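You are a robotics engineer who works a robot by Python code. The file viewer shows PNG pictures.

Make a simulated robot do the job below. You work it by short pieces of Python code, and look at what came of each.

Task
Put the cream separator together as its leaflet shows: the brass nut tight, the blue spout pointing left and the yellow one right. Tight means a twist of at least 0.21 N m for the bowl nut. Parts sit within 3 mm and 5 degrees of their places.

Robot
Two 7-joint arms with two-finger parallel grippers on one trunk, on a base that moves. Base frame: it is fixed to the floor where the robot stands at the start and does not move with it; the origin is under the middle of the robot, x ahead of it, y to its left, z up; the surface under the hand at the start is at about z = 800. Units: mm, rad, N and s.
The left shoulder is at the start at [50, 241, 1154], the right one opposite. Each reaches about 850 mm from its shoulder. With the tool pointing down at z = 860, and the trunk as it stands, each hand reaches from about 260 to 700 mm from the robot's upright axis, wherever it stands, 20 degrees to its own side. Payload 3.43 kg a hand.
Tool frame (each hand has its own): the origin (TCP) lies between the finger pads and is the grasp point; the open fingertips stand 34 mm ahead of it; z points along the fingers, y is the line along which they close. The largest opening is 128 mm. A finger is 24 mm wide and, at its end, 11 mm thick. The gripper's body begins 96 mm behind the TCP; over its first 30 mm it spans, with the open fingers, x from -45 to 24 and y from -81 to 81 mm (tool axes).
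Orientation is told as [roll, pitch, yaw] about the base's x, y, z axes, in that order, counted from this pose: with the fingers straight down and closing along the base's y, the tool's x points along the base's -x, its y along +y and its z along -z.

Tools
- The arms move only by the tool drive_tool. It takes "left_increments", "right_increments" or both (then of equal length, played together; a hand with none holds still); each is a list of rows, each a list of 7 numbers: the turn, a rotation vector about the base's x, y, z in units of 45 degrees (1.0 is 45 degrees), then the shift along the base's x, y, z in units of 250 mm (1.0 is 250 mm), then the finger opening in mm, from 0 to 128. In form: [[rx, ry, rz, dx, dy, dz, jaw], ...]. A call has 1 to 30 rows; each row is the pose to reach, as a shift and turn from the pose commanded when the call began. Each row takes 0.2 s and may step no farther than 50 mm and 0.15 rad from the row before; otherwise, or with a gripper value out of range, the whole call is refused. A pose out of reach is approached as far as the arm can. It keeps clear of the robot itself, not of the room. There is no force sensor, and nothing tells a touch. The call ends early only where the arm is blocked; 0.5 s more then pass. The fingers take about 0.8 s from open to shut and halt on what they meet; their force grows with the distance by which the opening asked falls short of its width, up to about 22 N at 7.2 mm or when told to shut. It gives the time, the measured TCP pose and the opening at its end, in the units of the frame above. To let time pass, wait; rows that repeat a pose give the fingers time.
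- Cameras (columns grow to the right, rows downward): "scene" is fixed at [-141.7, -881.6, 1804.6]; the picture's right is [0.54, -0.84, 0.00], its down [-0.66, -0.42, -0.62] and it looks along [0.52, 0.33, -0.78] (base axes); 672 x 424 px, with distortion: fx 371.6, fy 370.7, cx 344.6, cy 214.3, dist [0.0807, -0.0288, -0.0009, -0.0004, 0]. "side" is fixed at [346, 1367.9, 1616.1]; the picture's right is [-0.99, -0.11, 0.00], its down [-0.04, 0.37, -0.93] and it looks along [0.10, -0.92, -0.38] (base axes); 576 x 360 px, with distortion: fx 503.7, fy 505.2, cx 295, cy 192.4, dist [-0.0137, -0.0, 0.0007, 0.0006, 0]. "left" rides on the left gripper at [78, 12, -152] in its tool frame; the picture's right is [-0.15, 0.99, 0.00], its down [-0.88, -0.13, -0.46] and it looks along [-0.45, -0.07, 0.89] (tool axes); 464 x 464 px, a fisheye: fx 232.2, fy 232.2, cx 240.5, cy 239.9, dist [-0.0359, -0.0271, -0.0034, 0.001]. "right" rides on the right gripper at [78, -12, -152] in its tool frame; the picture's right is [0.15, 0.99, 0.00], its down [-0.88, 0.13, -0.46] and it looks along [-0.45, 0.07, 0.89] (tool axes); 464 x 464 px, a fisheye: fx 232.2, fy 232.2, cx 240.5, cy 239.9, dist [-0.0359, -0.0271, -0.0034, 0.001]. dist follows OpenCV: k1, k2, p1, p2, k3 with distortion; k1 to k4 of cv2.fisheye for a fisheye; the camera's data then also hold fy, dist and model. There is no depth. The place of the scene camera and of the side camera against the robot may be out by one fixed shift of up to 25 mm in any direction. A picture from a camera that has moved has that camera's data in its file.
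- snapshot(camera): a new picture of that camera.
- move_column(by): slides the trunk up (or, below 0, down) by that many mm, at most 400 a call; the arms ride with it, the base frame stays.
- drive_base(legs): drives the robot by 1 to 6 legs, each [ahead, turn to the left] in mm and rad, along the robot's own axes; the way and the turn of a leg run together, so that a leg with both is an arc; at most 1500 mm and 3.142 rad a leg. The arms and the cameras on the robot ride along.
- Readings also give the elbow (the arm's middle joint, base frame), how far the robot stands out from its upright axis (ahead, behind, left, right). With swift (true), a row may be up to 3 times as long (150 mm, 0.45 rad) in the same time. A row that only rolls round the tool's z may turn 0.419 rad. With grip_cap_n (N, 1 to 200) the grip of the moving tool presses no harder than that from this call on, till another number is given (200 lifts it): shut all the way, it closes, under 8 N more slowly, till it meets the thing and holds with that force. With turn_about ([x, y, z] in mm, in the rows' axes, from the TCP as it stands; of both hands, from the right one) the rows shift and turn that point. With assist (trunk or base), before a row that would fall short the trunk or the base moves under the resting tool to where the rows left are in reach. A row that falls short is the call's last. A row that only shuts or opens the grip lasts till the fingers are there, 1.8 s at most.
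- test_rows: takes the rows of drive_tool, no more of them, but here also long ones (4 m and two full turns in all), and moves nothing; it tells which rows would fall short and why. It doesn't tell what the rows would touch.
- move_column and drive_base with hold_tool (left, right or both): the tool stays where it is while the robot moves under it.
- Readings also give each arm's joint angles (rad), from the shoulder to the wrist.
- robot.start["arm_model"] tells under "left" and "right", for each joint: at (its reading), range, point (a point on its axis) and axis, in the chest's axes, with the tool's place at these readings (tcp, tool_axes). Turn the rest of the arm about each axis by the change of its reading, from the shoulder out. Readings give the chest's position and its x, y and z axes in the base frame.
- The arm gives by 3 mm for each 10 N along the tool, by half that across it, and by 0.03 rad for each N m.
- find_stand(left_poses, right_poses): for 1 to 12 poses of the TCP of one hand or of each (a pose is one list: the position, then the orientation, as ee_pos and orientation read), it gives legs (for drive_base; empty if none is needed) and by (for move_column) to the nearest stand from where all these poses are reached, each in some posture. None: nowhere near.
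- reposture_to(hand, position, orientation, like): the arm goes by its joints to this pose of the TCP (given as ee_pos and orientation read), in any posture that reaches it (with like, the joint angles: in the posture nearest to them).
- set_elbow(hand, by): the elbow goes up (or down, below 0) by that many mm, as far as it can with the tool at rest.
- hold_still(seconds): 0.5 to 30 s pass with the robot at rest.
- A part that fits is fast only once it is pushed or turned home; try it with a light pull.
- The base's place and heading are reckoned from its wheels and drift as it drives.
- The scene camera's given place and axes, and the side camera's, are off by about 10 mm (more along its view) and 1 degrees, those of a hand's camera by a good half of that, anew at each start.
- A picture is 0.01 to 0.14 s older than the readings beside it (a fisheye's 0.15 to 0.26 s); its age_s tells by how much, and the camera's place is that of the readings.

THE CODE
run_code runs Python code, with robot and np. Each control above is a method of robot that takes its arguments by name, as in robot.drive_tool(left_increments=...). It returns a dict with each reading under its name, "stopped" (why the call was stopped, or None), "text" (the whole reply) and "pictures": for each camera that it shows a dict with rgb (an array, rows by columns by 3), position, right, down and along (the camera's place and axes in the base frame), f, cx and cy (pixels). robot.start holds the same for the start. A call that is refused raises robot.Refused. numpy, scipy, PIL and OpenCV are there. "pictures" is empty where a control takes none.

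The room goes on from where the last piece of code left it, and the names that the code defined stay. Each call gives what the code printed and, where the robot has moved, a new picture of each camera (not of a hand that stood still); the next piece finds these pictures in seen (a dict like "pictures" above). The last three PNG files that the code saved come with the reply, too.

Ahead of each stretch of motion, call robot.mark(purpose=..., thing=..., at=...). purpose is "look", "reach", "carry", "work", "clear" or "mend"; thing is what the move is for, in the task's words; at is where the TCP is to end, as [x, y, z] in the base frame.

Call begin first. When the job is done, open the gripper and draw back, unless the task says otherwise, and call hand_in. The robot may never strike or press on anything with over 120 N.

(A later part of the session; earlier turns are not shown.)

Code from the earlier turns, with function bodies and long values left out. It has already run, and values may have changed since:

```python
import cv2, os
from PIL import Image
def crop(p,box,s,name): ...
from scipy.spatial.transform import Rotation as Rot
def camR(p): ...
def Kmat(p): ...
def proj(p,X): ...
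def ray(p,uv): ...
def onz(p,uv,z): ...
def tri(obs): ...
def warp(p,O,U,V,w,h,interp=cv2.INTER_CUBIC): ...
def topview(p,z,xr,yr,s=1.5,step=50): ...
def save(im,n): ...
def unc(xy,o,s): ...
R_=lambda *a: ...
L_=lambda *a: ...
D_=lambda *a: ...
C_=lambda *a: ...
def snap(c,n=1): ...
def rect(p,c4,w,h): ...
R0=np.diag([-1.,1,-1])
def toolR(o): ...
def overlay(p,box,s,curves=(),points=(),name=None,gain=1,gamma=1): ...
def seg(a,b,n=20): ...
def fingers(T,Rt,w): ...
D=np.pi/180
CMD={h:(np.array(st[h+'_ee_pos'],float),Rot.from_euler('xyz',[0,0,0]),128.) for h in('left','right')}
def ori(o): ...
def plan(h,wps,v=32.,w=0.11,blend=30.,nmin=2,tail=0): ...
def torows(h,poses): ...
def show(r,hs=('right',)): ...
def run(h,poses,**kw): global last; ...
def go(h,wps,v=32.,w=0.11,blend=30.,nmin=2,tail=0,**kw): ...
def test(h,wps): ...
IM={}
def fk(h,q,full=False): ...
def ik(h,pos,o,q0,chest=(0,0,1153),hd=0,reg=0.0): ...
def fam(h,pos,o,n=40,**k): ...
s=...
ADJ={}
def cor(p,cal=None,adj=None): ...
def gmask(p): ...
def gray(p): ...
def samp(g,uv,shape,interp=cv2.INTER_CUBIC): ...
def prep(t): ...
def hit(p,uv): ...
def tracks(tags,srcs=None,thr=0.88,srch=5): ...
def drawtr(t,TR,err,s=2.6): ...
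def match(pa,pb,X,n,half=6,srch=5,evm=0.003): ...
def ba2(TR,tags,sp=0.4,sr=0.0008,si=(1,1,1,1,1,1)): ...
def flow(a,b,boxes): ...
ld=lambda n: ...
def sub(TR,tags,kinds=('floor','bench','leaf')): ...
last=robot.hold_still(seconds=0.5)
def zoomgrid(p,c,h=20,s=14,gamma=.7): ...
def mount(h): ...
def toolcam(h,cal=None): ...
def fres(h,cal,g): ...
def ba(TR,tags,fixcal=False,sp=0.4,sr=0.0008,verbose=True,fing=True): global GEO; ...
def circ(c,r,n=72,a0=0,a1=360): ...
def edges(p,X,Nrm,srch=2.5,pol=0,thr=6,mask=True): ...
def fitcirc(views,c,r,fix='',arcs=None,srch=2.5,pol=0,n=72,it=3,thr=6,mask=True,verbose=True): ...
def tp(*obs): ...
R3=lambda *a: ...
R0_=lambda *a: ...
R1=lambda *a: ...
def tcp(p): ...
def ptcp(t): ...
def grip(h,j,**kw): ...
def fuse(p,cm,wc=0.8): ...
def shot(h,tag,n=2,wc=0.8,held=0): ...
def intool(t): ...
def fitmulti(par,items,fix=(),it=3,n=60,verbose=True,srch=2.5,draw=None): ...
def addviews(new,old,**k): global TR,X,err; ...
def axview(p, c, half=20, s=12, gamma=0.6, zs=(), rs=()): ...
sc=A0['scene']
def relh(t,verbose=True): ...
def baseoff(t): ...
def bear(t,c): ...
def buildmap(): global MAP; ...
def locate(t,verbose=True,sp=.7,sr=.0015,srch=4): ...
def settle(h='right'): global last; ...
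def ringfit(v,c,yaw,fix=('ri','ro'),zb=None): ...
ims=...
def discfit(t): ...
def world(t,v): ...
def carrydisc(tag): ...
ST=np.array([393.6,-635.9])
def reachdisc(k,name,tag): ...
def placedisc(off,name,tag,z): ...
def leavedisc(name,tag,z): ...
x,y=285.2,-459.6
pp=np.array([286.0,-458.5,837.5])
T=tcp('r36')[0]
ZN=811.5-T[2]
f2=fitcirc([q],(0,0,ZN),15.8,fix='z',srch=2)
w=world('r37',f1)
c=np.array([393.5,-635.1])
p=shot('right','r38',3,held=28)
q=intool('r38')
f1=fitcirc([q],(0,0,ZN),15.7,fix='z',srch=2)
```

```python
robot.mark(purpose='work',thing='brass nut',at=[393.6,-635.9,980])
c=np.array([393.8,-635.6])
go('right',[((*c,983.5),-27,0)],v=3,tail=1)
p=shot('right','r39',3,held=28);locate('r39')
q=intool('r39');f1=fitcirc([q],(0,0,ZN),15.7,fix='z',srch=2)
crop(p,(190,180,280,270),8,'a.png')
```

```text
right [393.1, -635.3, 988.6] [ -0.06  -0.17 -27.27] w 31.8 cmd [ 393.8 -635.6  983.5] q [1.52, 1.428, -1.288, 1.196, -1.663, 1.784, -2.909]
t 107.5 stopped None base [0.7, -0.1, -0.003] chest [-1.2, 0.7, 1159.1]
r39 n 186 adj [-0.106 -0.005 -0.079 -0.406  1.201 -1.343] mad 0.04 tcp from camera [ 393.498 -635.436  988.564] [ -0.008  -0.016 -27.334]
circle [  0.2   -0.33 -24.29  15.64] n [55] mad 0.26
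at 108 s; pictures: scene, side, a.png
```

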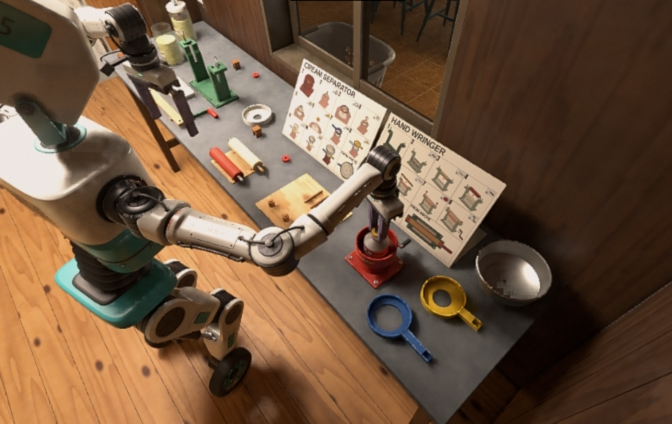

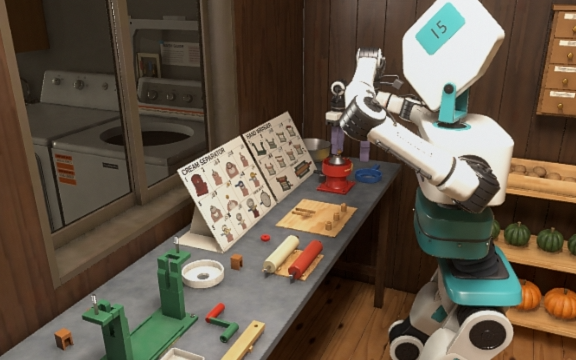

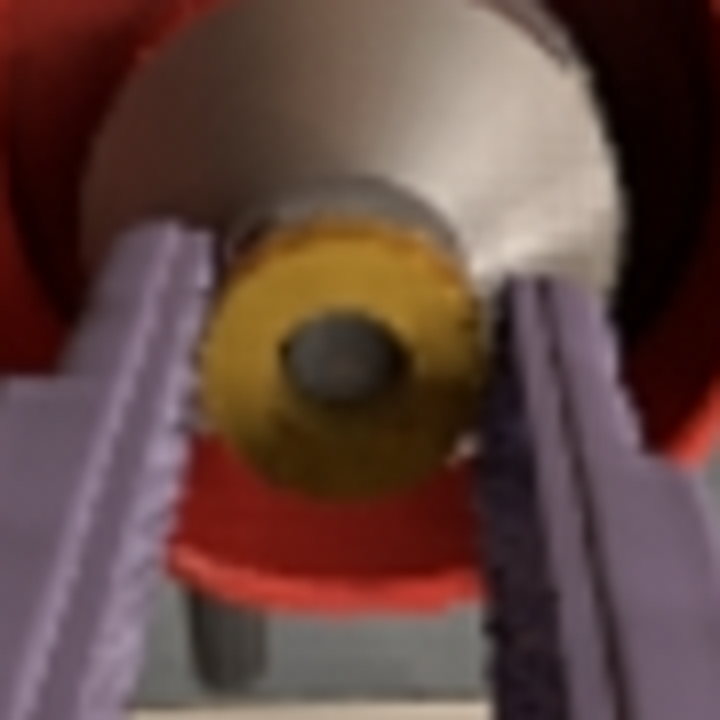

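```python
YAW=-27.
def turn(to,jaw,step=0.33,jaws=None,tail=0,**kw):
    global YAW
    p0,r0,_=CMD['right'];tot=(to-YAW)*D;n=int(np.ceil(abs(tot)/step))+1
    sp=np.ones(n)
    if n>=3: sp[0]=.55;sp[-1]=.45
    a=np.cumsum(sp)/sp.sum()*tot;a=np.r_[a,[tot]*tail]
    rows=[[0,0,float(x/(np.pi/4)),0,0,0,float(jaw)] for x in a]
    global last
    last=robot.drive_tool(right_increments=rows,**kw);CMD['right']=(p0,ori(to),float(jaw));YAW=to
    if last['stopped']: print(last['text'])
    show(last)
print(robot.test_rows(right_increments=[[0,0,-k*30/45,0,0,0,0] for k in range(1,12)])['text'])
turn(-187,0,tail=1)
p=shot('right','r40',3,held=28);locate('r40')
q=intool('r40');f1=fitcirc([q],(0,0,ZN),15.7,fix='z',srch=2)
crop(p,(190,180,280,270),8,'a.png')
```

```text
every row is in reach
right [393.0, -635.0, 987.7] [  0.06   0.17 173.09] w 31.8 cmd [ 393.8 -635.6  983.5] q [1.417, 1.426, -1.164, 1.197, -1.686, 1.796, -0.126]
t 109.9 stopped None base [0.7, -0.1, -0.003] chest [-1.1, 0.6, 1158.9]
Traceback (most recent call last):
  File "code59", line 16, in <module>
    p=shot('right','r40',3,held=28);locate('r40')
                                    ~~~~~~^^^^^^^
  File "code39", line 35, in locate
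    s=least_squares(res,np.zeros(6),x_scale=[.002]*3+[1]*3);ADJ[t]=s.x
  File "code39", line 34, in res
    r=((proj(cor(IM[t],None,a),Xs)-UV)/.3).ravel();return np.r_[np.sign(r)*np.sqrt(2*np.log1p(r*r/2)),a/([sr]*3+[sp]*3)]
        ~~~~^^^^^^^^^^^^^^^^^^^^^^
  File "code2", line 8, in proj
    X=np.atleast_2d(np.array(X,float)); c=(X-p['position'])@camR(p).T
                                           ~^~~~~~~~~~~~~~
ValueError: operands could not be broadcast together with shapes (1,0) (3,)
at 110 s; pictures: scene, right, side
```

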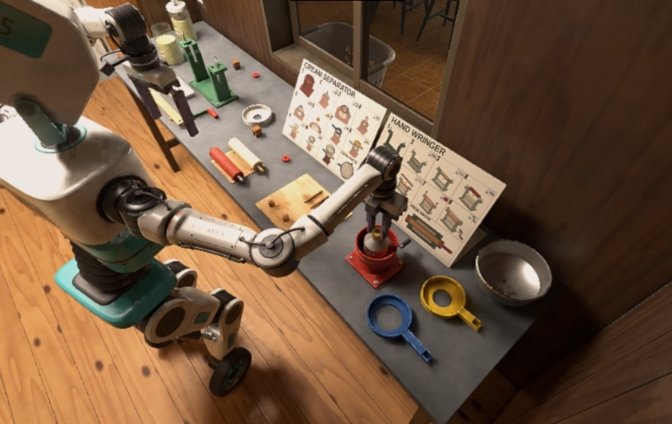

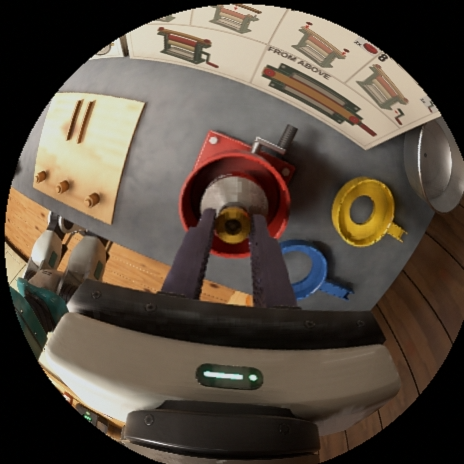

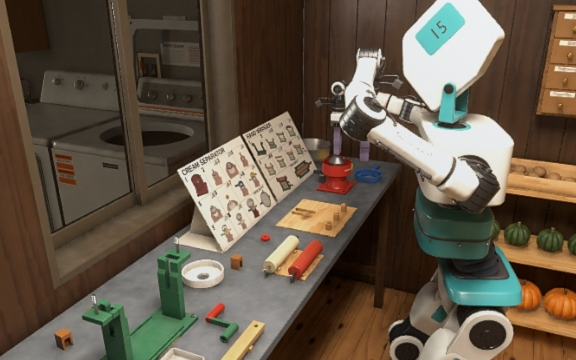

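```python
p=cor('r40');ptcp('r40')
overlay(p,(0,0,464,330),3,[circ((*ST,914.4),61.5),circ((*ST,914.4),56.6)],[np.array([m[1] for m in MAP])],name='a.png')
q=intool('r40');f1=fitcirc([q],(0,0,ZN),15.7,fix='z',srch=2)
crop(IM['r40'],(180,130,310,270),7,'b.png')
```

```text
tcp from camera [ 394.037 -634.808  986.074] [ -0.026   0.133 173.037]
circle [  0.92  -0.05 -24.29  15.6 ] n [58] mad 0.24
at 110 s; pictures: a.png, b.png
```

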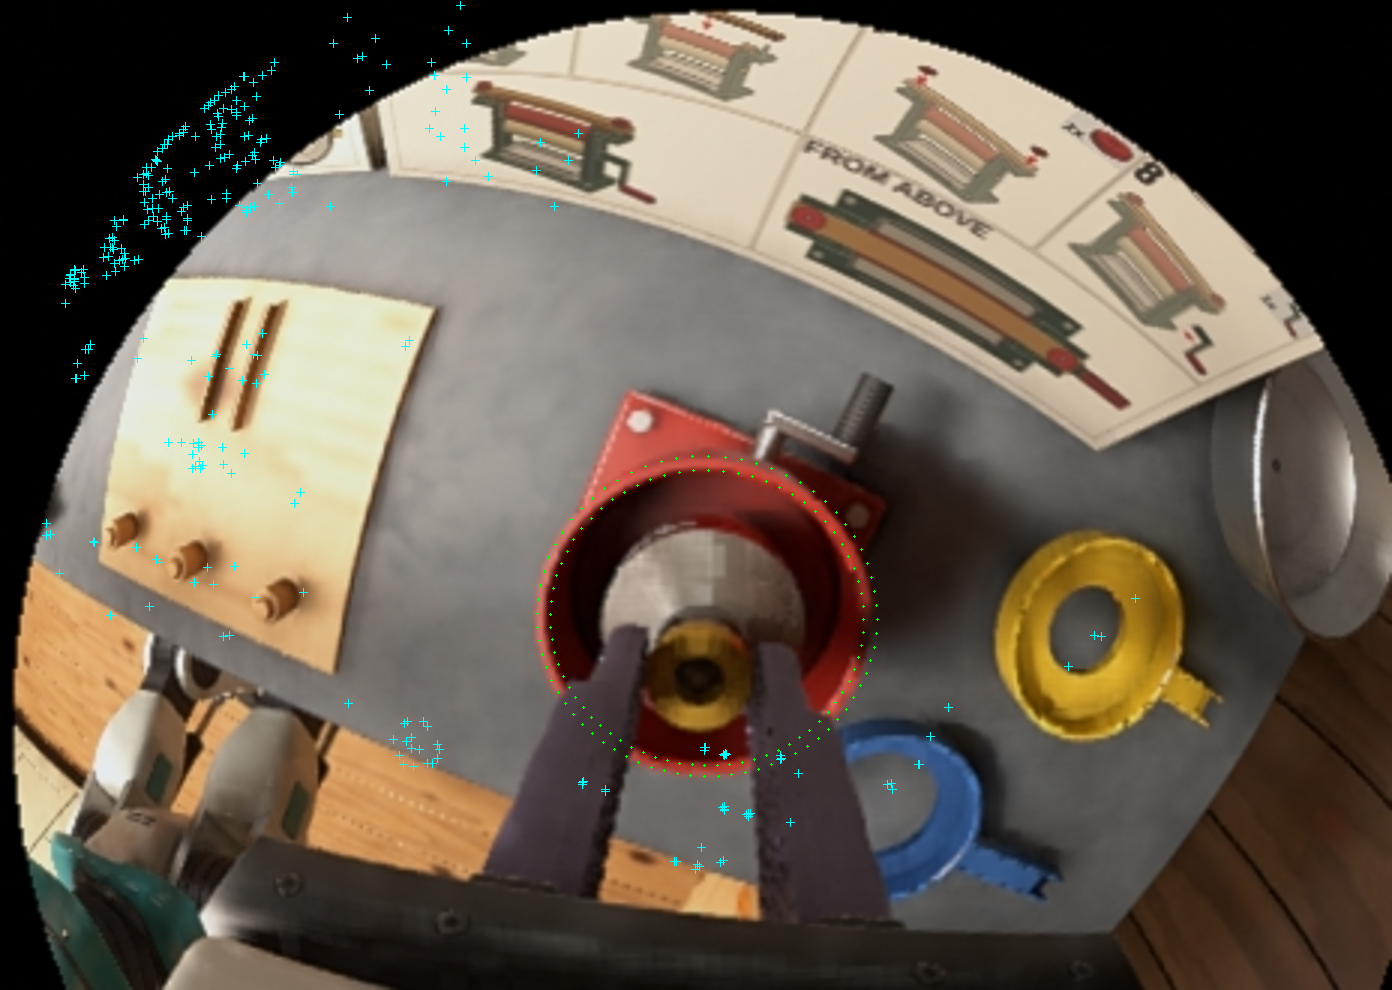

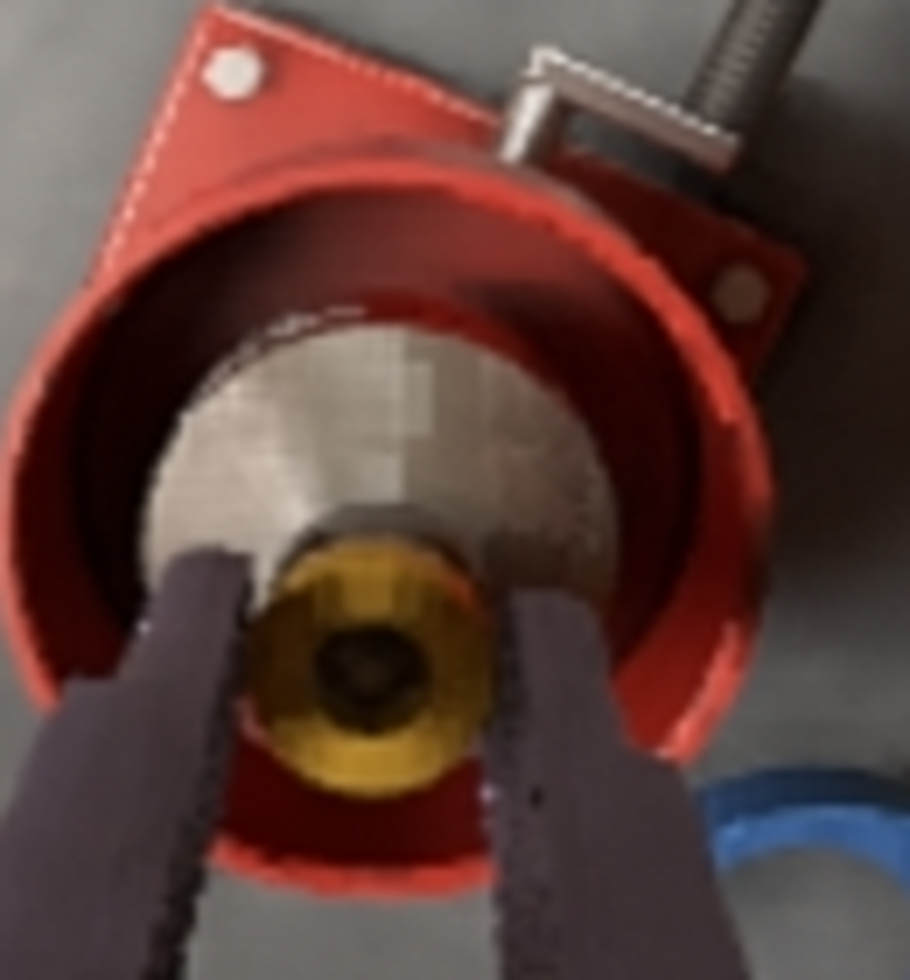

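```python
turn(-357,0);settle()
p=shot('right','r41',3,held=28);locate('r41')
q=intool('r41');f1=fitcirc([q],(0,0,ZN),15.7,fix='z',srch=2)
crop(p,(190,180,280,270),8,'a.png')
```

```text
right [393.3, -635.1, 986.0] [-0.17 -0.17  3.09] w 31.7 cmd [ 393.8 -635.6  983.5] q [1.311, 1.422, -1.054, 1.206, -1.703, 1.794, 2.847]
t 112.2 stopped None base [0.7, -0.1, -0.003] chest [-1.3, 0.2, 1162.6]
right [393.3, -635.1, 986.0] [-0.17 -0.17  3.04] w 31.7 cmd [ 393.8 -635.6  983.5] q [1.311, 1.422, -1.054, 1.206, -1.703, 1.794, 2.847]
t 112.7 stopped None base [0.7, -0.1, -0.003] chest [-1.3, 0.3, 1162.6]
r41 n 42 adj [-0.002  0.022 -0.005 -0.473  0.514 -0.454] mad 0.09 tcp from camera [ 393.352 -635.694  985.872] [-0.172 -0.089  2.946]
circle [  0.74  -0.05 -24.29  15.86] n [62] mad 0.28
at 113 s; pictures: scene, right, side, a.png
```

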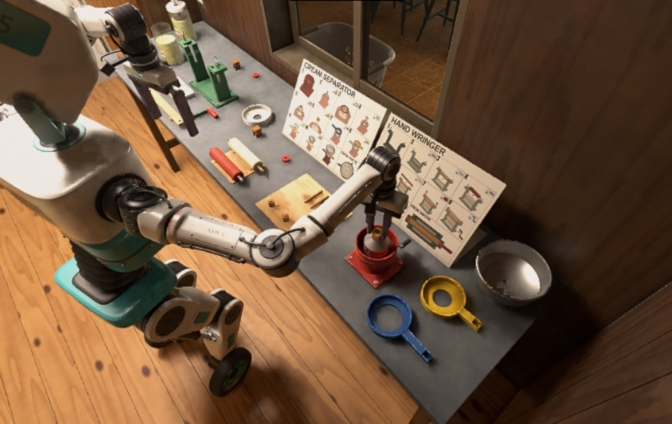

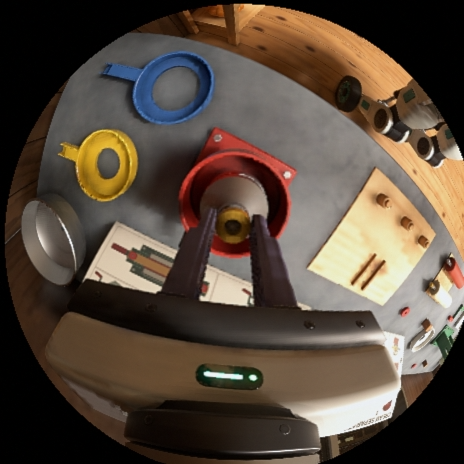

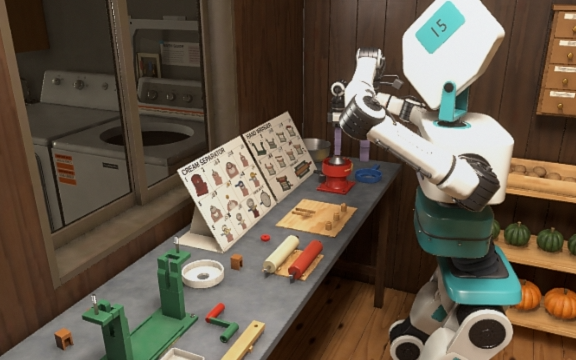

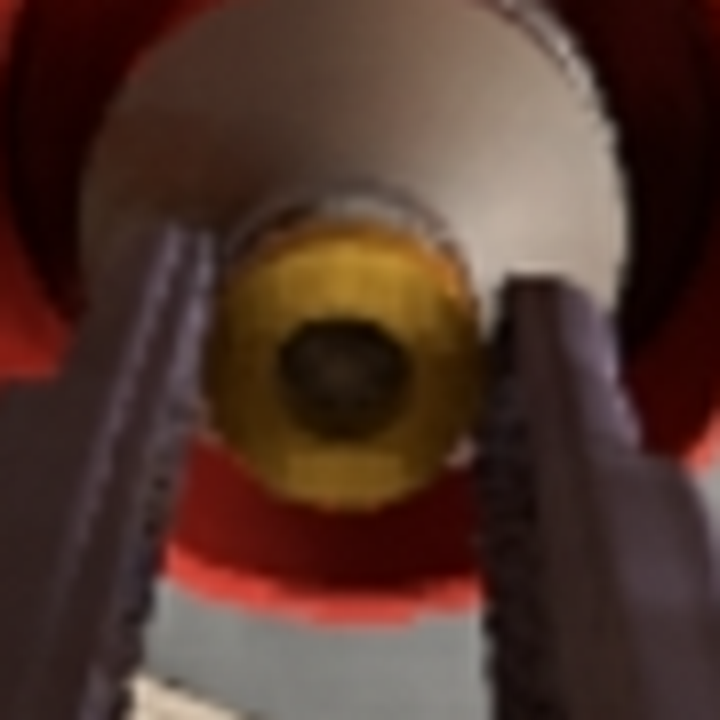

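```python
def rollrows(tot,dz,jaw,step=.39):
    n=int(np.ceil(abs(tot)/step))+1;sp=np.ones(n);sp[0]=.55;sp[-1]=.45
    return np.cumsum(sp)/sp.sum()*tot
def rewind(z,to=-27.):
    global YAW,last
    p0,r0,_=CMD['right'];dz=(z-p0[2])/250;a=rollrows((to-YAW)*D,0,0)
    rows=[[0,0,0,0,0,dz,0.],[0,0,0,0,0,dz,42.]]+[[0,0,float(x/(np.pi/4)),0,0,dz,42.] for x in a]
    last=robot.drive_tool(right_increments=rows);CMD['right']=(np.array([p0[0],p0[1],z]),ori(to),42.);YAW=to;show(last);assert not last['stopped']
def stroke(to,dz=-2.5,step=.36):
    global YAW,last
    p0,r0,_=CMD['right'];a=rollrows((to-YAW)*D,0,0,step)
    rows=[[0,0,0,0,0,0,0.],[0,0,-.1,0,0,dz/250,0.]]+[[0,0,float(x/(np.pi/4)),0,0,dz/250,0.] for x in a]
    last=robot.drive_tool(right_increments=rows);CMD['right']=(p0+[0,0,dz],ori(to),0.);YAW=to;show(last);assert not last['stopped']
def nutlook(tag):
    p=shot('right',tag,3,held=28);locate(tag);q=intool(tag);f=fitcirc([q],(0,0,ZN),15.7,fix='z',srch=2);return p
rewind(985.3)
p=shot('right','r42',2,held=28);crop(p,(190,180,280,270),7,'a.png')
stroke(-357);settle()
p=nutlook('r43');crop(p,(190,180,280,270),7,'b.png')
```

```text
right [393.9, -635.0, 984.3] [  0.23  -0.17 -26.81] w 41.9 cmd [ 393.8 -635.6  985.3] q [1.279, 1.419, -1.023, 1.197, -1.705, 1.794, -2.92]
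t 117.0 stopped None base [0.7, -0.1, -0.003] chest [0.1, 0.6, 1164.7]
right [393.4, -635.4, 983.8] [0.   0.29 3.15] w 31.3 cmd [ 393.8 -635.6  982.8] q [1.232, 1.412, -0.974, 1.201, -1.719, 1.799, 2.843]
t 121.6 stopped None base [0.7, -0.1, -0.003] chest [0.2, 0.1, 1167.5]
right [393.4, -635.3, 983.8] [0.   0.4  3.38] w 31.3 cmd [ 393.8 -635.6  982.8] q [1.232, 1.412, -0.974, 1.201, -1.721, 1.799, 2.84]
t 122.1 stopped None base [0.7, -0.1, -0.003] chest [0.2, 0.1, 1167.5]
r43 n 37 adj [-0.126 -0.01  -0.093 -0.444  0.372 -0.016] mad 0.11 tcp from camera [ 393.226 -635.612  982.798] [0.004 0.433 3.144]
circle [  1.55  -0.01 -24.29  16.07] n [63] mad 0.3
at 122 s; pictures: scene, right, side, a.png, b.png
```

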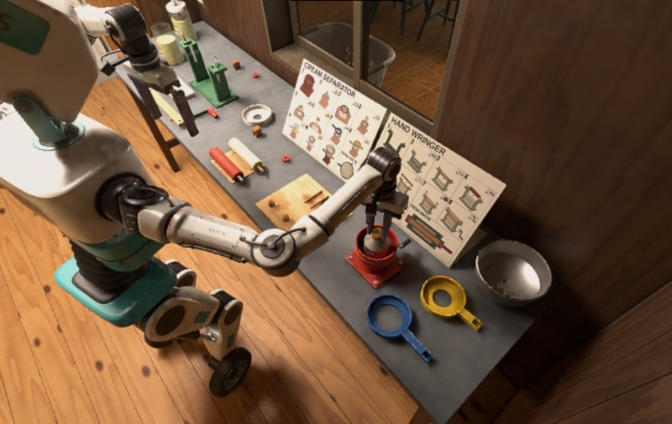

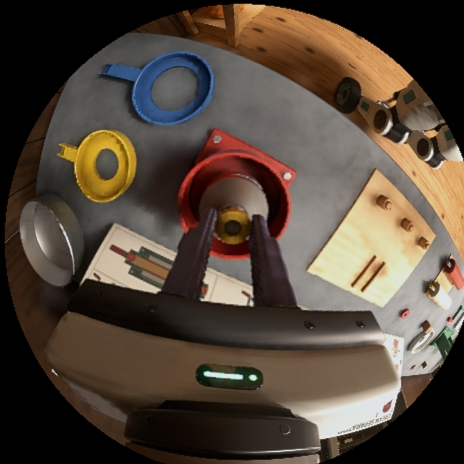

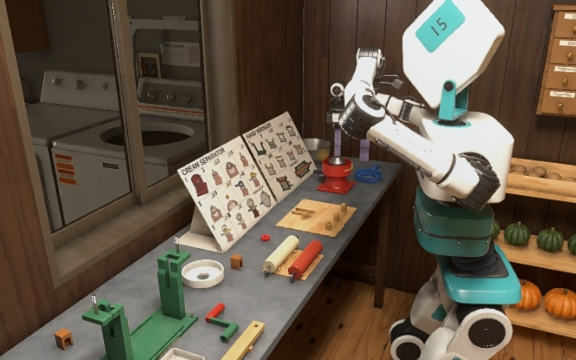

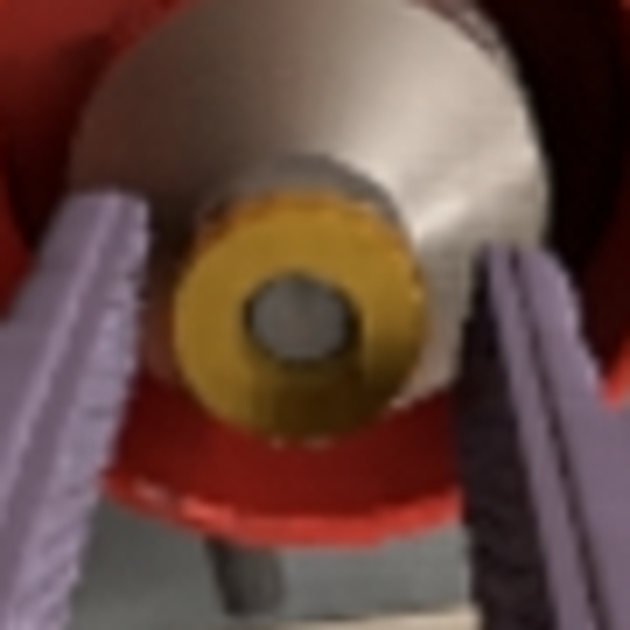

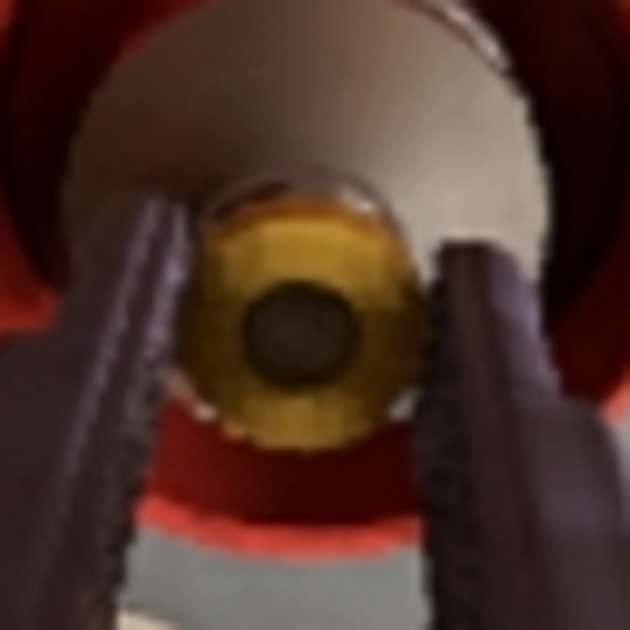

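```python
locate('r42')
AX=np.array([393.7,-636.0])
def nutz(t,z0):
    y=Rot.from_matrix(tcp(t)[1]@R0).as_euler('xyz')[2]/D
    h=relh(t,False);a=AX+(np.array([h['x'],h['y']])-[393.1,-635.3])*0
    f=fitmulti(dict(x=a[0],y=a[1],z=z0,r=15.8),[(dict({k:v for k,v in prep(t).items() if k!='_m'}),'z','r',(y-55,y+45),0)],fix=('x','y','r'),verbose=False,srch=2)
    print(t,'yaw',round(y),'nut top',round(f['z'],2),'housing',round(h['x'],2),round(h['y'],2));return f['z']
for t,z in(('r38',964),('r39',964),('r41',962),('r42',962),('r43',960)): nutz(t,z)
ims=[axview(cor(t),(*AX,955),26,8,.6,zs=(940,950,960),rs=[circ((*AX,943.6),15.6,20)]) for t in('r39','r41','r42','r43')];save(np.hstack(ims),'a.png')
s=snap('side',4);sc=snap('scene',4)
save(np.hstack([np.array(Image.fromarray(s['rgb']).crop((315,135,360,180)).resize((720,720),Image.BICUBIC)),np.array(Image.fromarray(sc['rgb']).crop((355,212,400,257)).resize((720,720),Image.BICUBIC))]),'b.png')
```

```text
Traceback (most recent call last):
  File "code63", line 2, in <module>
    locate('r42')
    ~~~~~~^^^^^^^
  File "code39", line 35, in locate
    s=least_squares(res,np.zeros(6),x_scale=[.002]*3+[1]*3);ADJ[t]=s.x
  File "code39", line 34, in res
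    r=((proj(cor(IM[t],None,a),Xs)-UV)/.3).ravel();return np.r_[np.sign(r)*np.sqrt(2*np.log1p(r*r/2)),a/([sr]*3+[sp]*3)]
        ~~~~^^^^^^^^^^^^^^^^^^^^^^
  File "code2", line 8, in proj
    X=np.atleast_2d(np.array(X,float)); c=(X-p['position'])@camR(p).T
                                           ~^~~~~~~~~~~~~~
ValueError: operands could not be broadcast together with shapes (1,0) (3,)
at 122 s; pictures: none, as the robot has not moved
```

```python
AX=np.array([393.7,-636.0])
def nutz(t,z0):
    y=Rot.from_matrix(tcp(t)[1]@R0).as_euler('xyz')[2]/D
    h=relh(t,False);a=AX
    f=fitmulti(dict(x=a[0],y=a[1],z=z0,r=15.8),[(dict({k:v for k,v in prep(t).items() if k!='_m'}),'z','r',(y-55,y+45),0)],fix=('x','y','r'),verbose=False,srch=2)
    print(t,'yaw',round(y),'nut top',round(f['z'],2),'housing',round(h['x'],2),round(h['y'],2));return f['z']
for t,z in(('r38',964),('r39',964),('r41',962),('r43',960)): nutz(t,z)
ims=[axview(cor(t),(*AX,955),26,8,.6,zs=(940,950,960),rs=[circ((*AX,943.6),15.6,20)]) for t in('r39','r41','r43')];save(np.hstack(ims),'a.png')
s=snap('side',4);sc=snap('scene',4)
save(np.hstack([np.array(Image.fromarray(s['rgb']).crop((315,135,360,180)).resize((720,720),Image.BICUBIC)),np.array(Image.fromarray(sc['rgb']).crop((355,212,400,257)).resize((720,720),Image.BICUBIC))]),'b.png')
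```

```text
r38 yaw -27 nut top 963.36 housing 392.84 -635.29
r39 yaw -27 nut top 963.47 housing 392.91 -635.37
r41 yaw 3 nut top 962.6 housing 392.43 -635.61
r43 yaw 3 nut top 960.63 housing 392.03 -635.58
at 122 s; pictures: a.png, b.png
```

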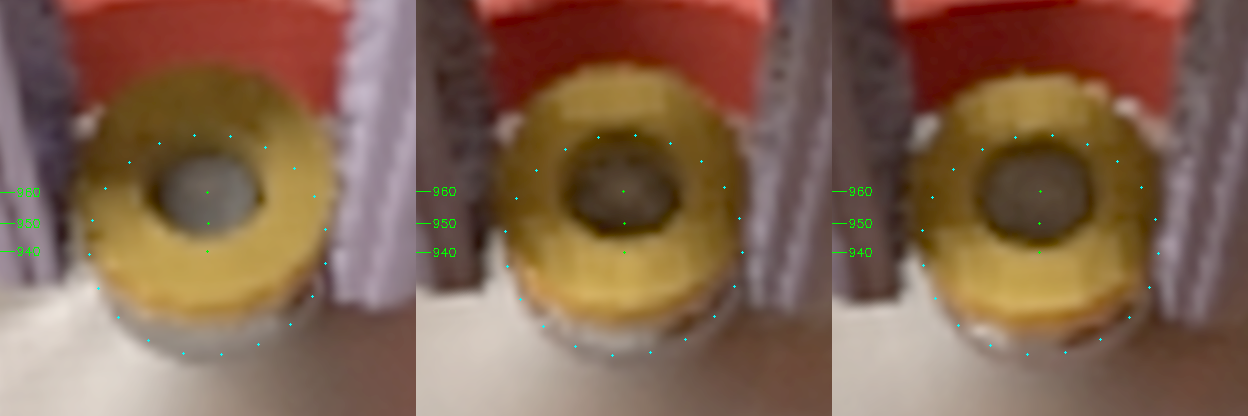

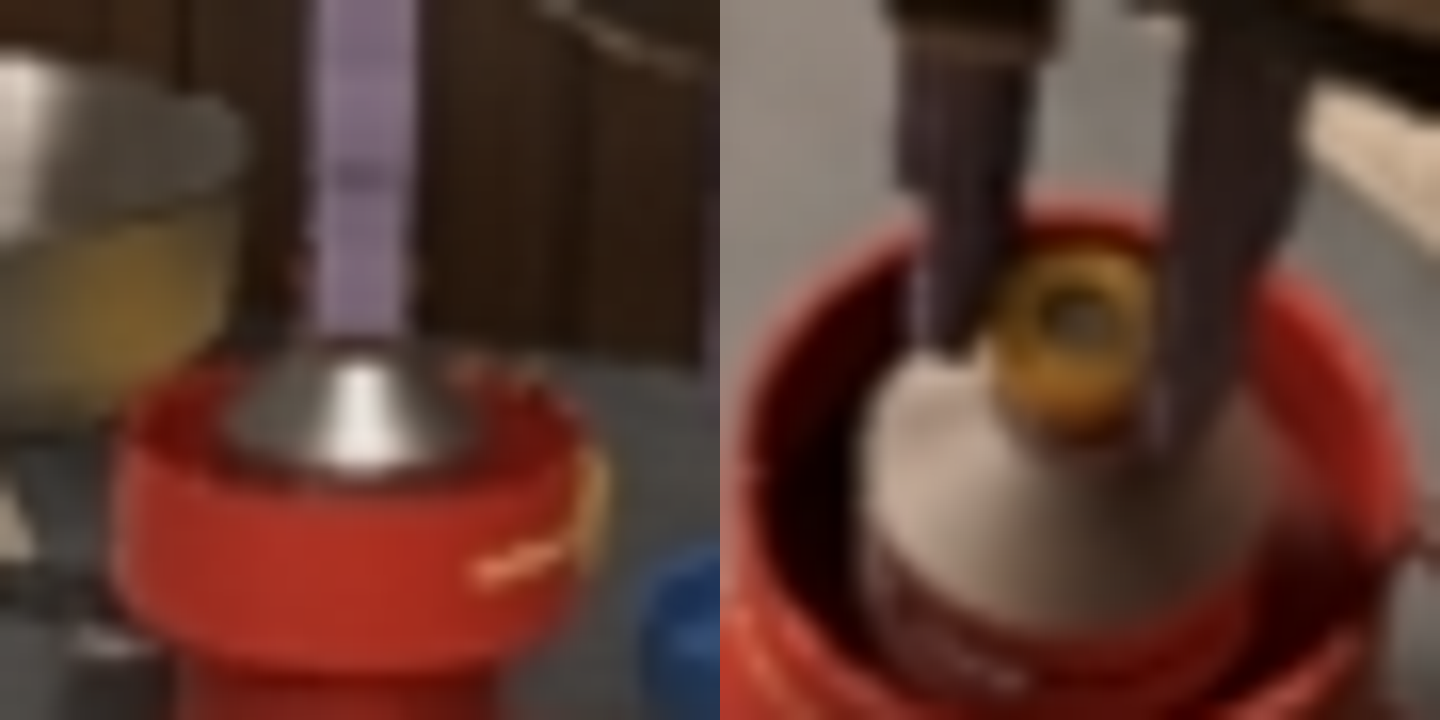

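```python
rewind(983.3)
stroke(-357,dz=-2.0);settle()
p=nutlook('r44');nutz('r44',958)
ims=[axview(cor(t),(*AX,955),26,8,.6,zs=(940,950,960),rs=[circ((*AX,943.6),15.6,20)]) for t in('r41','r43','r44')];save(np.hstack(ims),'a.png')
```

```text
right [393.6, -637.8, 982.9] [  0.23   0.06 -26.93] w 42.3 cmd [ 393.8 -635.6  983.3] q [1.297, 1.419, -1.049, 1.192, -1.698, 1.787, -2.925]
t 126.5 stopped None base [0.7, -0.1, -0.003] chest [0.7, 0.8, 1165.0]
right [394.1, -636.0, 979.6] [0.   0.17 3.15] w 31.2 cmd [ 393.8 -635.6  981.3] q [1.223, 1.414, -0.97, 1.203, -1.717, 1.792, 2.843]
t 131.6 stopped None base [0.7, -0.1, -0.003] chest [-0.6, 1.5, 1165.1]
right [394.1, -636.1, 979.6] [0.06 0.06 3.15] w 31.2 cmd [ 393.8 -635.6  981.3] q [1.223, 1.414, -0.97, 1.201, -1.716, 1.792, 2.843]
t 132.1 stopped None base [0.7, -0.1, -0.003] chest [-0.5, 1.4, 1165.1]
r44 n 36 adj [-0.145 -0.059 -0.078 -0.241  0.742 -0.415] mad 0.09 tcp from camera [ 393.573 -635.869  980.795] [0.072 0.223 2.99 ]
circle [  0.58   0.99 -24.29  16.23] n [63] mad 0.46
r44 yaw 3 nut top 958.63 housing 391.84 -635.31
at 132 s; pictures: scene, side, a.png
```

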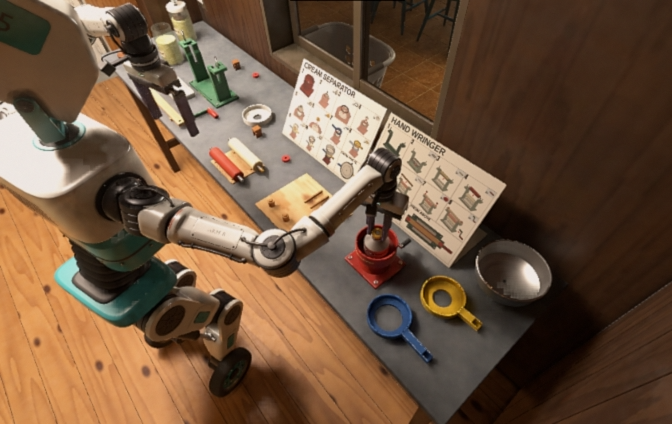

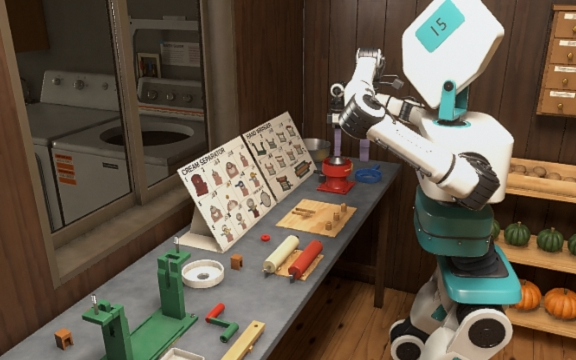

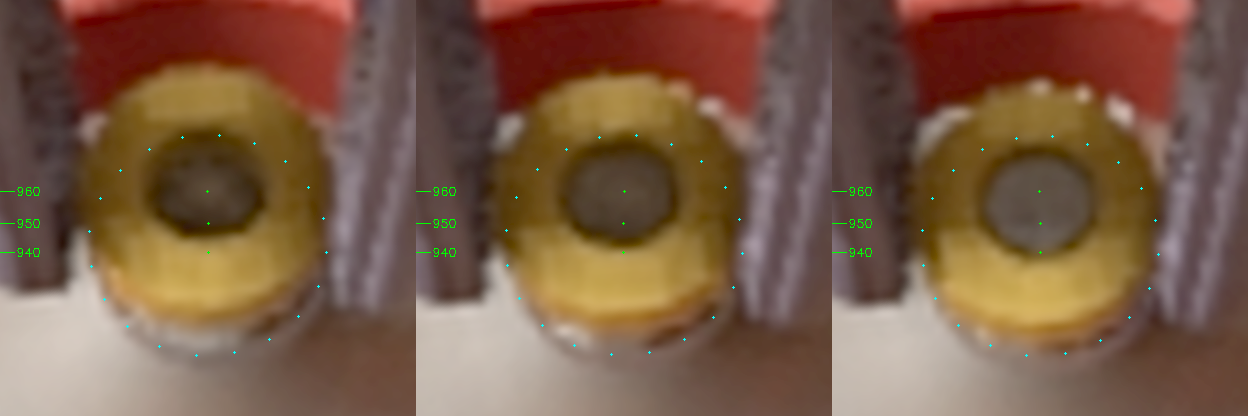

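```python
def lag(): return ((last['right_orientation'][2]/D-YAW+180)%360)-180
rewind(981.5)
stroke(-207,dz=-1.5);print('lag',lag())
while lag()<0.55 and YAW>-356:
    turn(max(YAW-75,-357),0,step=.3);print('lag',lag())
settle();print('lag',lag())
p=shot('right','r45',3,held=28);locate('r45');nutz('r45',956)
crop(p,(190,180,280,270),8,'a.png')
```

```text
right [394.2, -633.1, 982.3] [  0.23   0.29 -27.04] w 42.4 cmd [ 393.8 -635.6  981.5] q [1.279, 1.417, -1.031, 1.196, -1.702, 1.789, -2.916]
t 136.8 stopped None base [0.7, -0.1, -0.003] chest [1.5, 0.7, 1165.5]
right [395.0, -635.4, 980.1] [  0.23   0.06 153.55] w 31.2 cmd [ 393.8 -635.6  980. ] q [1.255, 1.421, -1.011, 1.208, -1.709, 1.784, 0.22]
t 140.0 stopped None base [0.7, -0.1, -0.003] chest [1.5, 0.5, 1165.6]
lag 0.5526890950606003
right [395.1, -635.5, 980.1] [  0.23   0.06 153.55] w 31.2 cmd [ 393.8 -635.6  980. ] q [1.255, 1.421, -1.011, 1.206, -1.709, 1.784, 0.22]
t 140.5 stopped None base [0.7, -0.1, -0.003] chest [1.5, 0.6, 1165.6]
lag 0.5526890950606003
r45 n 26 adj [-0.051 -0.195 -0.027  0.651 -0.15  -0.13 ] mad 0.09 tcp from camera [ 395.    -636.831  979.376] [  0.304   0.137 153.41 ]
r45 yaw 153 nut top 959.12 housing 393.92 -635.8
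at 141 s; pictures: scene, right, side, a.png
```

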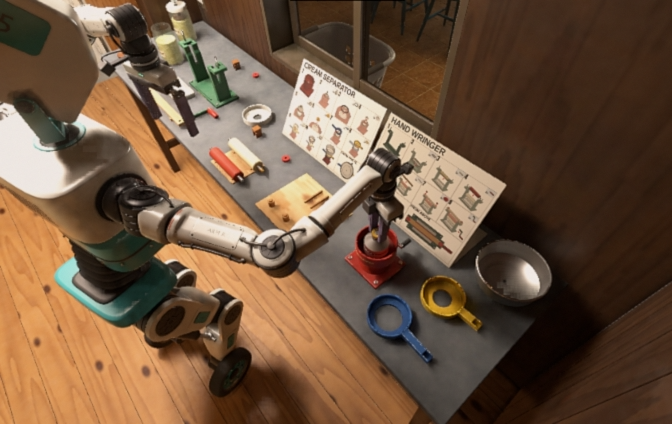

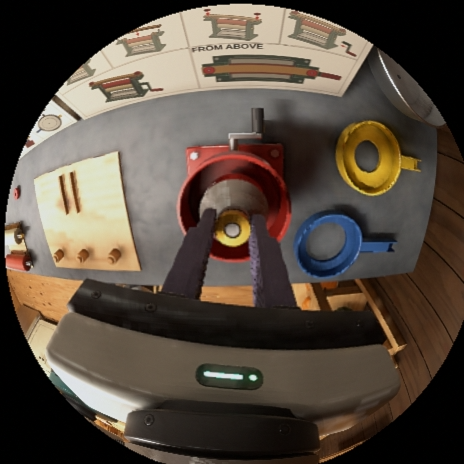

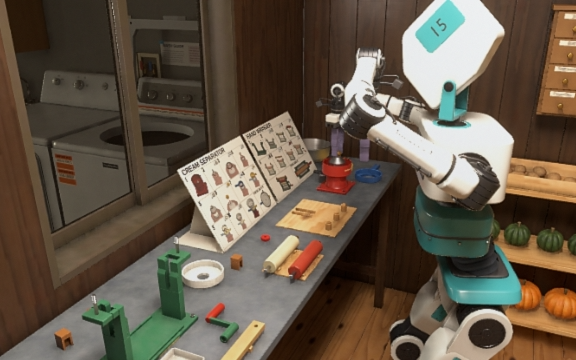

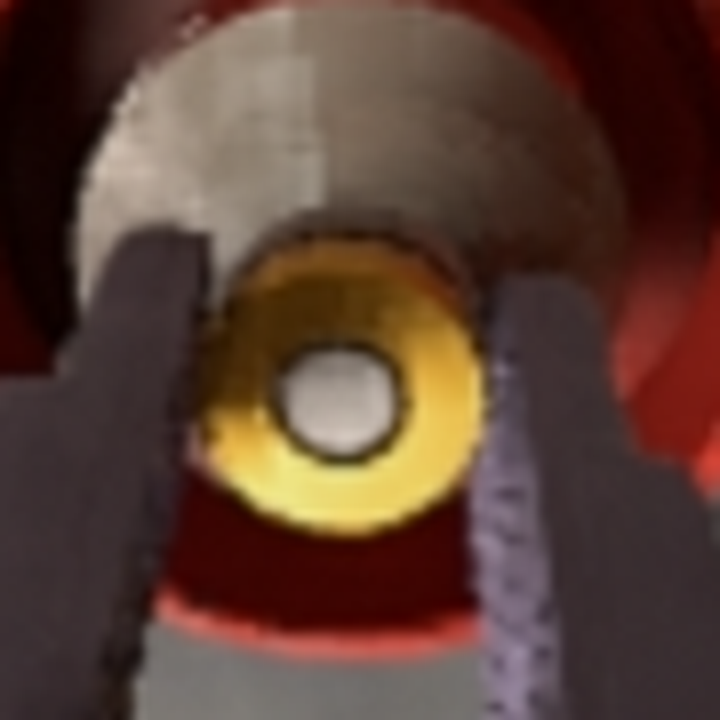

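```python
turn(-267,0,step=.2);print('lag',lag());settle();print('lag',lag())
p=shot('right','r46',3,held=28);locate('r46');nutz('r46',957)
for t in('r41','r43','r44','r45','r46'): fitcirc([intool(t)],(1,0,-22),15.8,fix='zr',srch=3)
crop(p,(190,180,280,270),8,'a.png')
```

```text
right [393.2, -635.9, 981.0] [ 0.17 -0.11 93.16] w 31.3 cmd [ 393.8 -635.6  980. ] q [1.223, 1.415, -0.97, 1.199, -1.716, 1.794, 1.267]
t 142.4 stopped None base [0.7, -0.1, -0.003] chest [1.4, 0.6, 1165.6]
lag 0.16293748827183663
right [393.1, -635.9, 981.0] [ 0.17 -0.11 93.16] w 31.2 cmd [ 393.8 -635.6  980. ] q [1.223, 1.415, -0.97, 1.201, -1.716, 1.794, 1.267]
t 142.9 stopped None base [0.7, -0.1, -0.003] chest [1.3, 0.6, 1165.6]
lag 0.16293748827183663
r46 n 37 adj [-0.001 -0.295 -0.144 -0.027 -0.768 -0.744] mad 0.08 tcp from camera [ 393.095 -637.022  979.962] [ 0.436 -0.021 93.147]
r46 yaw 93 nut top 959.43 housing 392.74 -636.96
circle [ -0.32  -0.01 -22.    15.8 ] n [62] mad 0.24
circle [  0.54  -0.09 -22.    15.8 ] n [62] mad 0.29
circle [ -0.48   0.6  -22.    15.8 ] n [62] mad 0.45
circle [  2.7  -0.1 -22.   15.8] n [61] mad 0.2
circle [  1.85   0.15 -22.    15.8 ] n [72] mad 0.21
at 143 s; pictures: scene, right, side, a.png
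```

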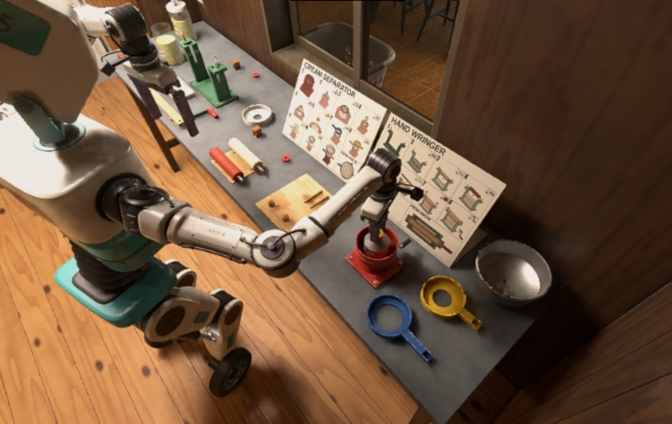

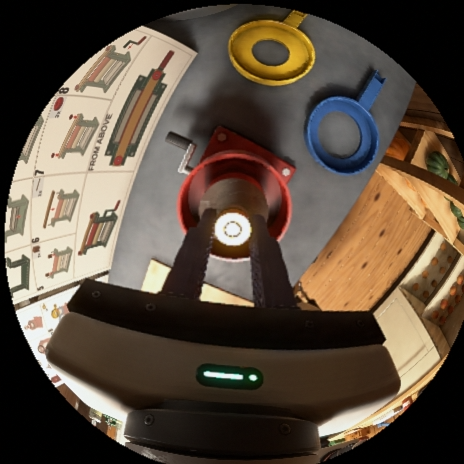

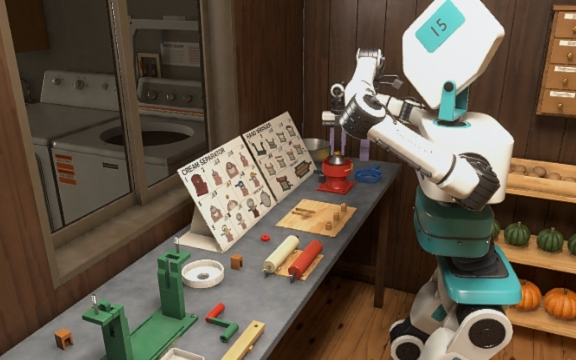

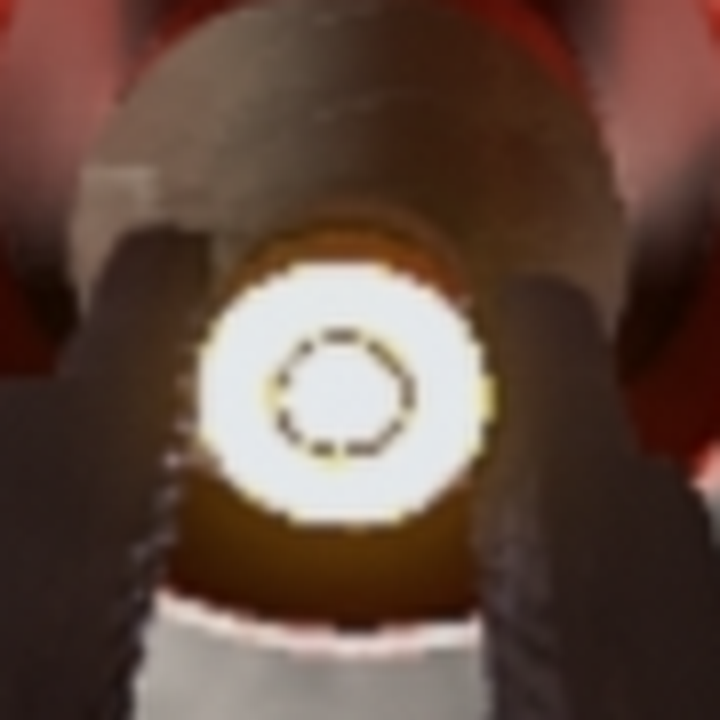

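```python
turn(-357,0,step=.25);print('lag',lag());settle();print('lag',lag())
p=shot('right','r47',3,held=28);locate('r47');nutz('r47',957)
ims=[axview(cor(t),(*AX,955),24,9,.6,zs=(940,950,960),rs=[circ((*AX,943.6),15.6,20)]) for t in('r43','r44','r47')];save(np.hstack(ims),'a.png')
```

```text
right [393.9, -636.0, 980.0] [-0.11 -0.06  3.09] w 31.7 cmd [ 393.8 -635.6  980. ] q [1.232, 1.422, -0.988, 1.21, -1.707, 1.78, 2.845]
t 144.8 stopped None base [0.7, -0.1, -0.003] chest [-0.5, 0.3, 1166.7]
lag 0.09397209370649762
right [393.8, -636.0, 980.0] [-0.11 -0.17  3.09] w 31.6 cmd [ 393.8 -635.6  980. ] q [1.23, 1.422, -0.988, 1.21, -1.707, 1.78, 2.845]
t 145.3 stopped None base [0.7, -0.1, -0.003] chest [-0.6, 0.3, 1166.7]
lag 0.09397209370649762
r47 n 37 adj [-0.071 -0.033 -0.034 -0.154  0.143 -0.083] mad 0.07 tcp from camera [ 393.356 -635.882  979.314] [-0.044 -0.068  3.014]
r47 yaw 3 nut top 957.69 housing 392.04 -635.41
at 145 s; pictures: scene, right, side, a.png
```

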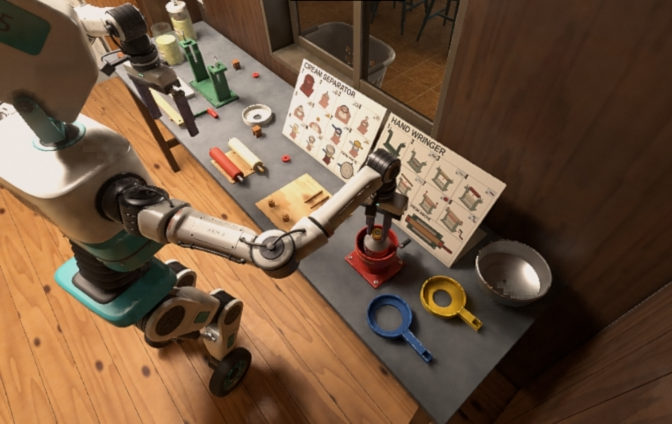

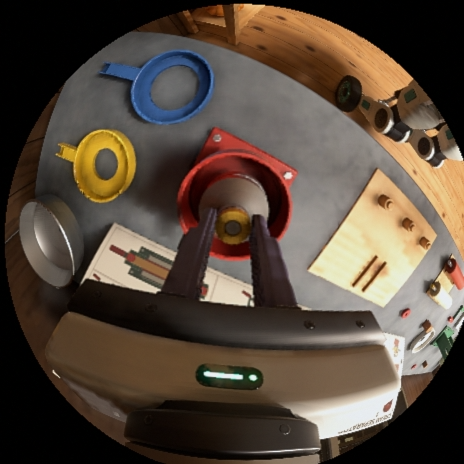

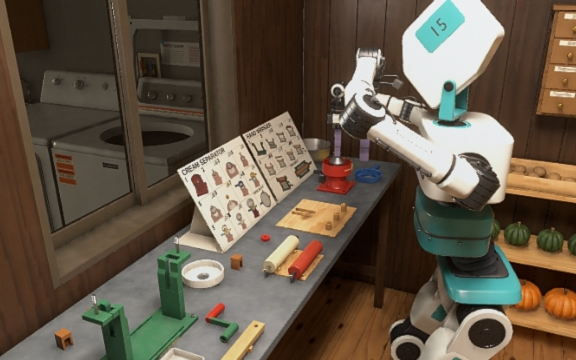

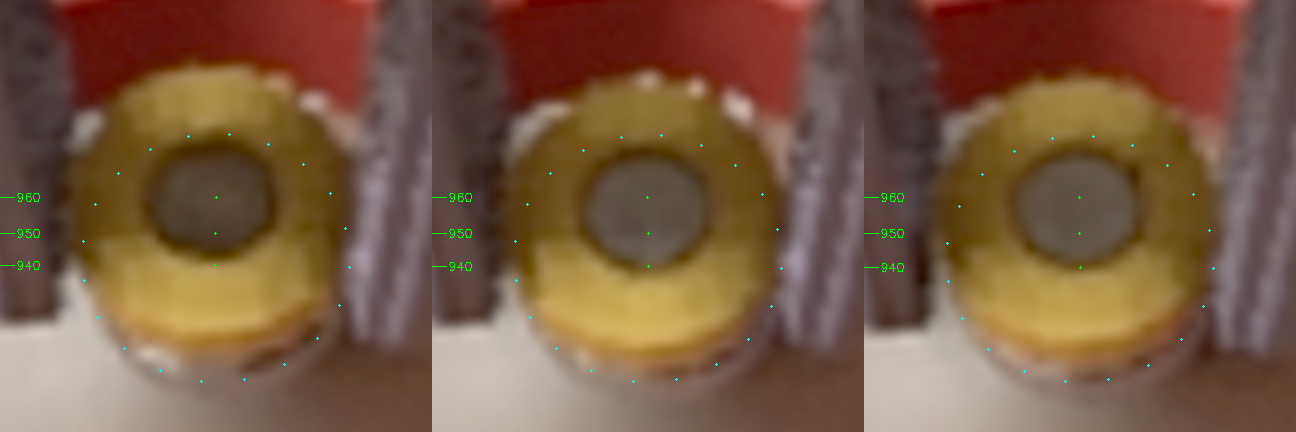

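```python
IM['r47h']=shot('right','r47h',12,held=28);ADJ['r47h']=ADJ['r47']
def conemap(t,s=3):
    p=cor(t);th=np.radians(np.arange(60,300,1/s*1.0));r=np.linspace(17,34.5,int(17.5*s*2.5))
    TH,RR=np.meshgrid(th,r);Z=936.5-(RR-15.6)*(25/19.4)
    Xw=np.c_[(AX[0]+RR*np.cos(TH)).ravel(),(AX[1]+RR*np.sin(TH)).ravel(),Z.ravel()]
    g=samp(gray(p),proj(p,Xw),TH.shape);hp_=g-cv2.GaussianBlur(g,(0,0),9)
    return np.hstack([np.clip(g*1.5,0,255),np.clip(128+hp_*14,0,255)]).astype(np.uint8)
save(np.vstack([conemap(t) for t in('r34','r39','r41','r43','r44','r47','r47h')]),'a.png')
ims=[]
for t in('r41','r43','r44','r47'):
    ims.append(axview(cor(t),(*AX,945),42,8,.6))
save(np.vstack([np.hstack(ims[:2]),np.hstack(ims[2:])]),'b.png')
```

```text
at 145 s; pictures: a.png, b.png
```

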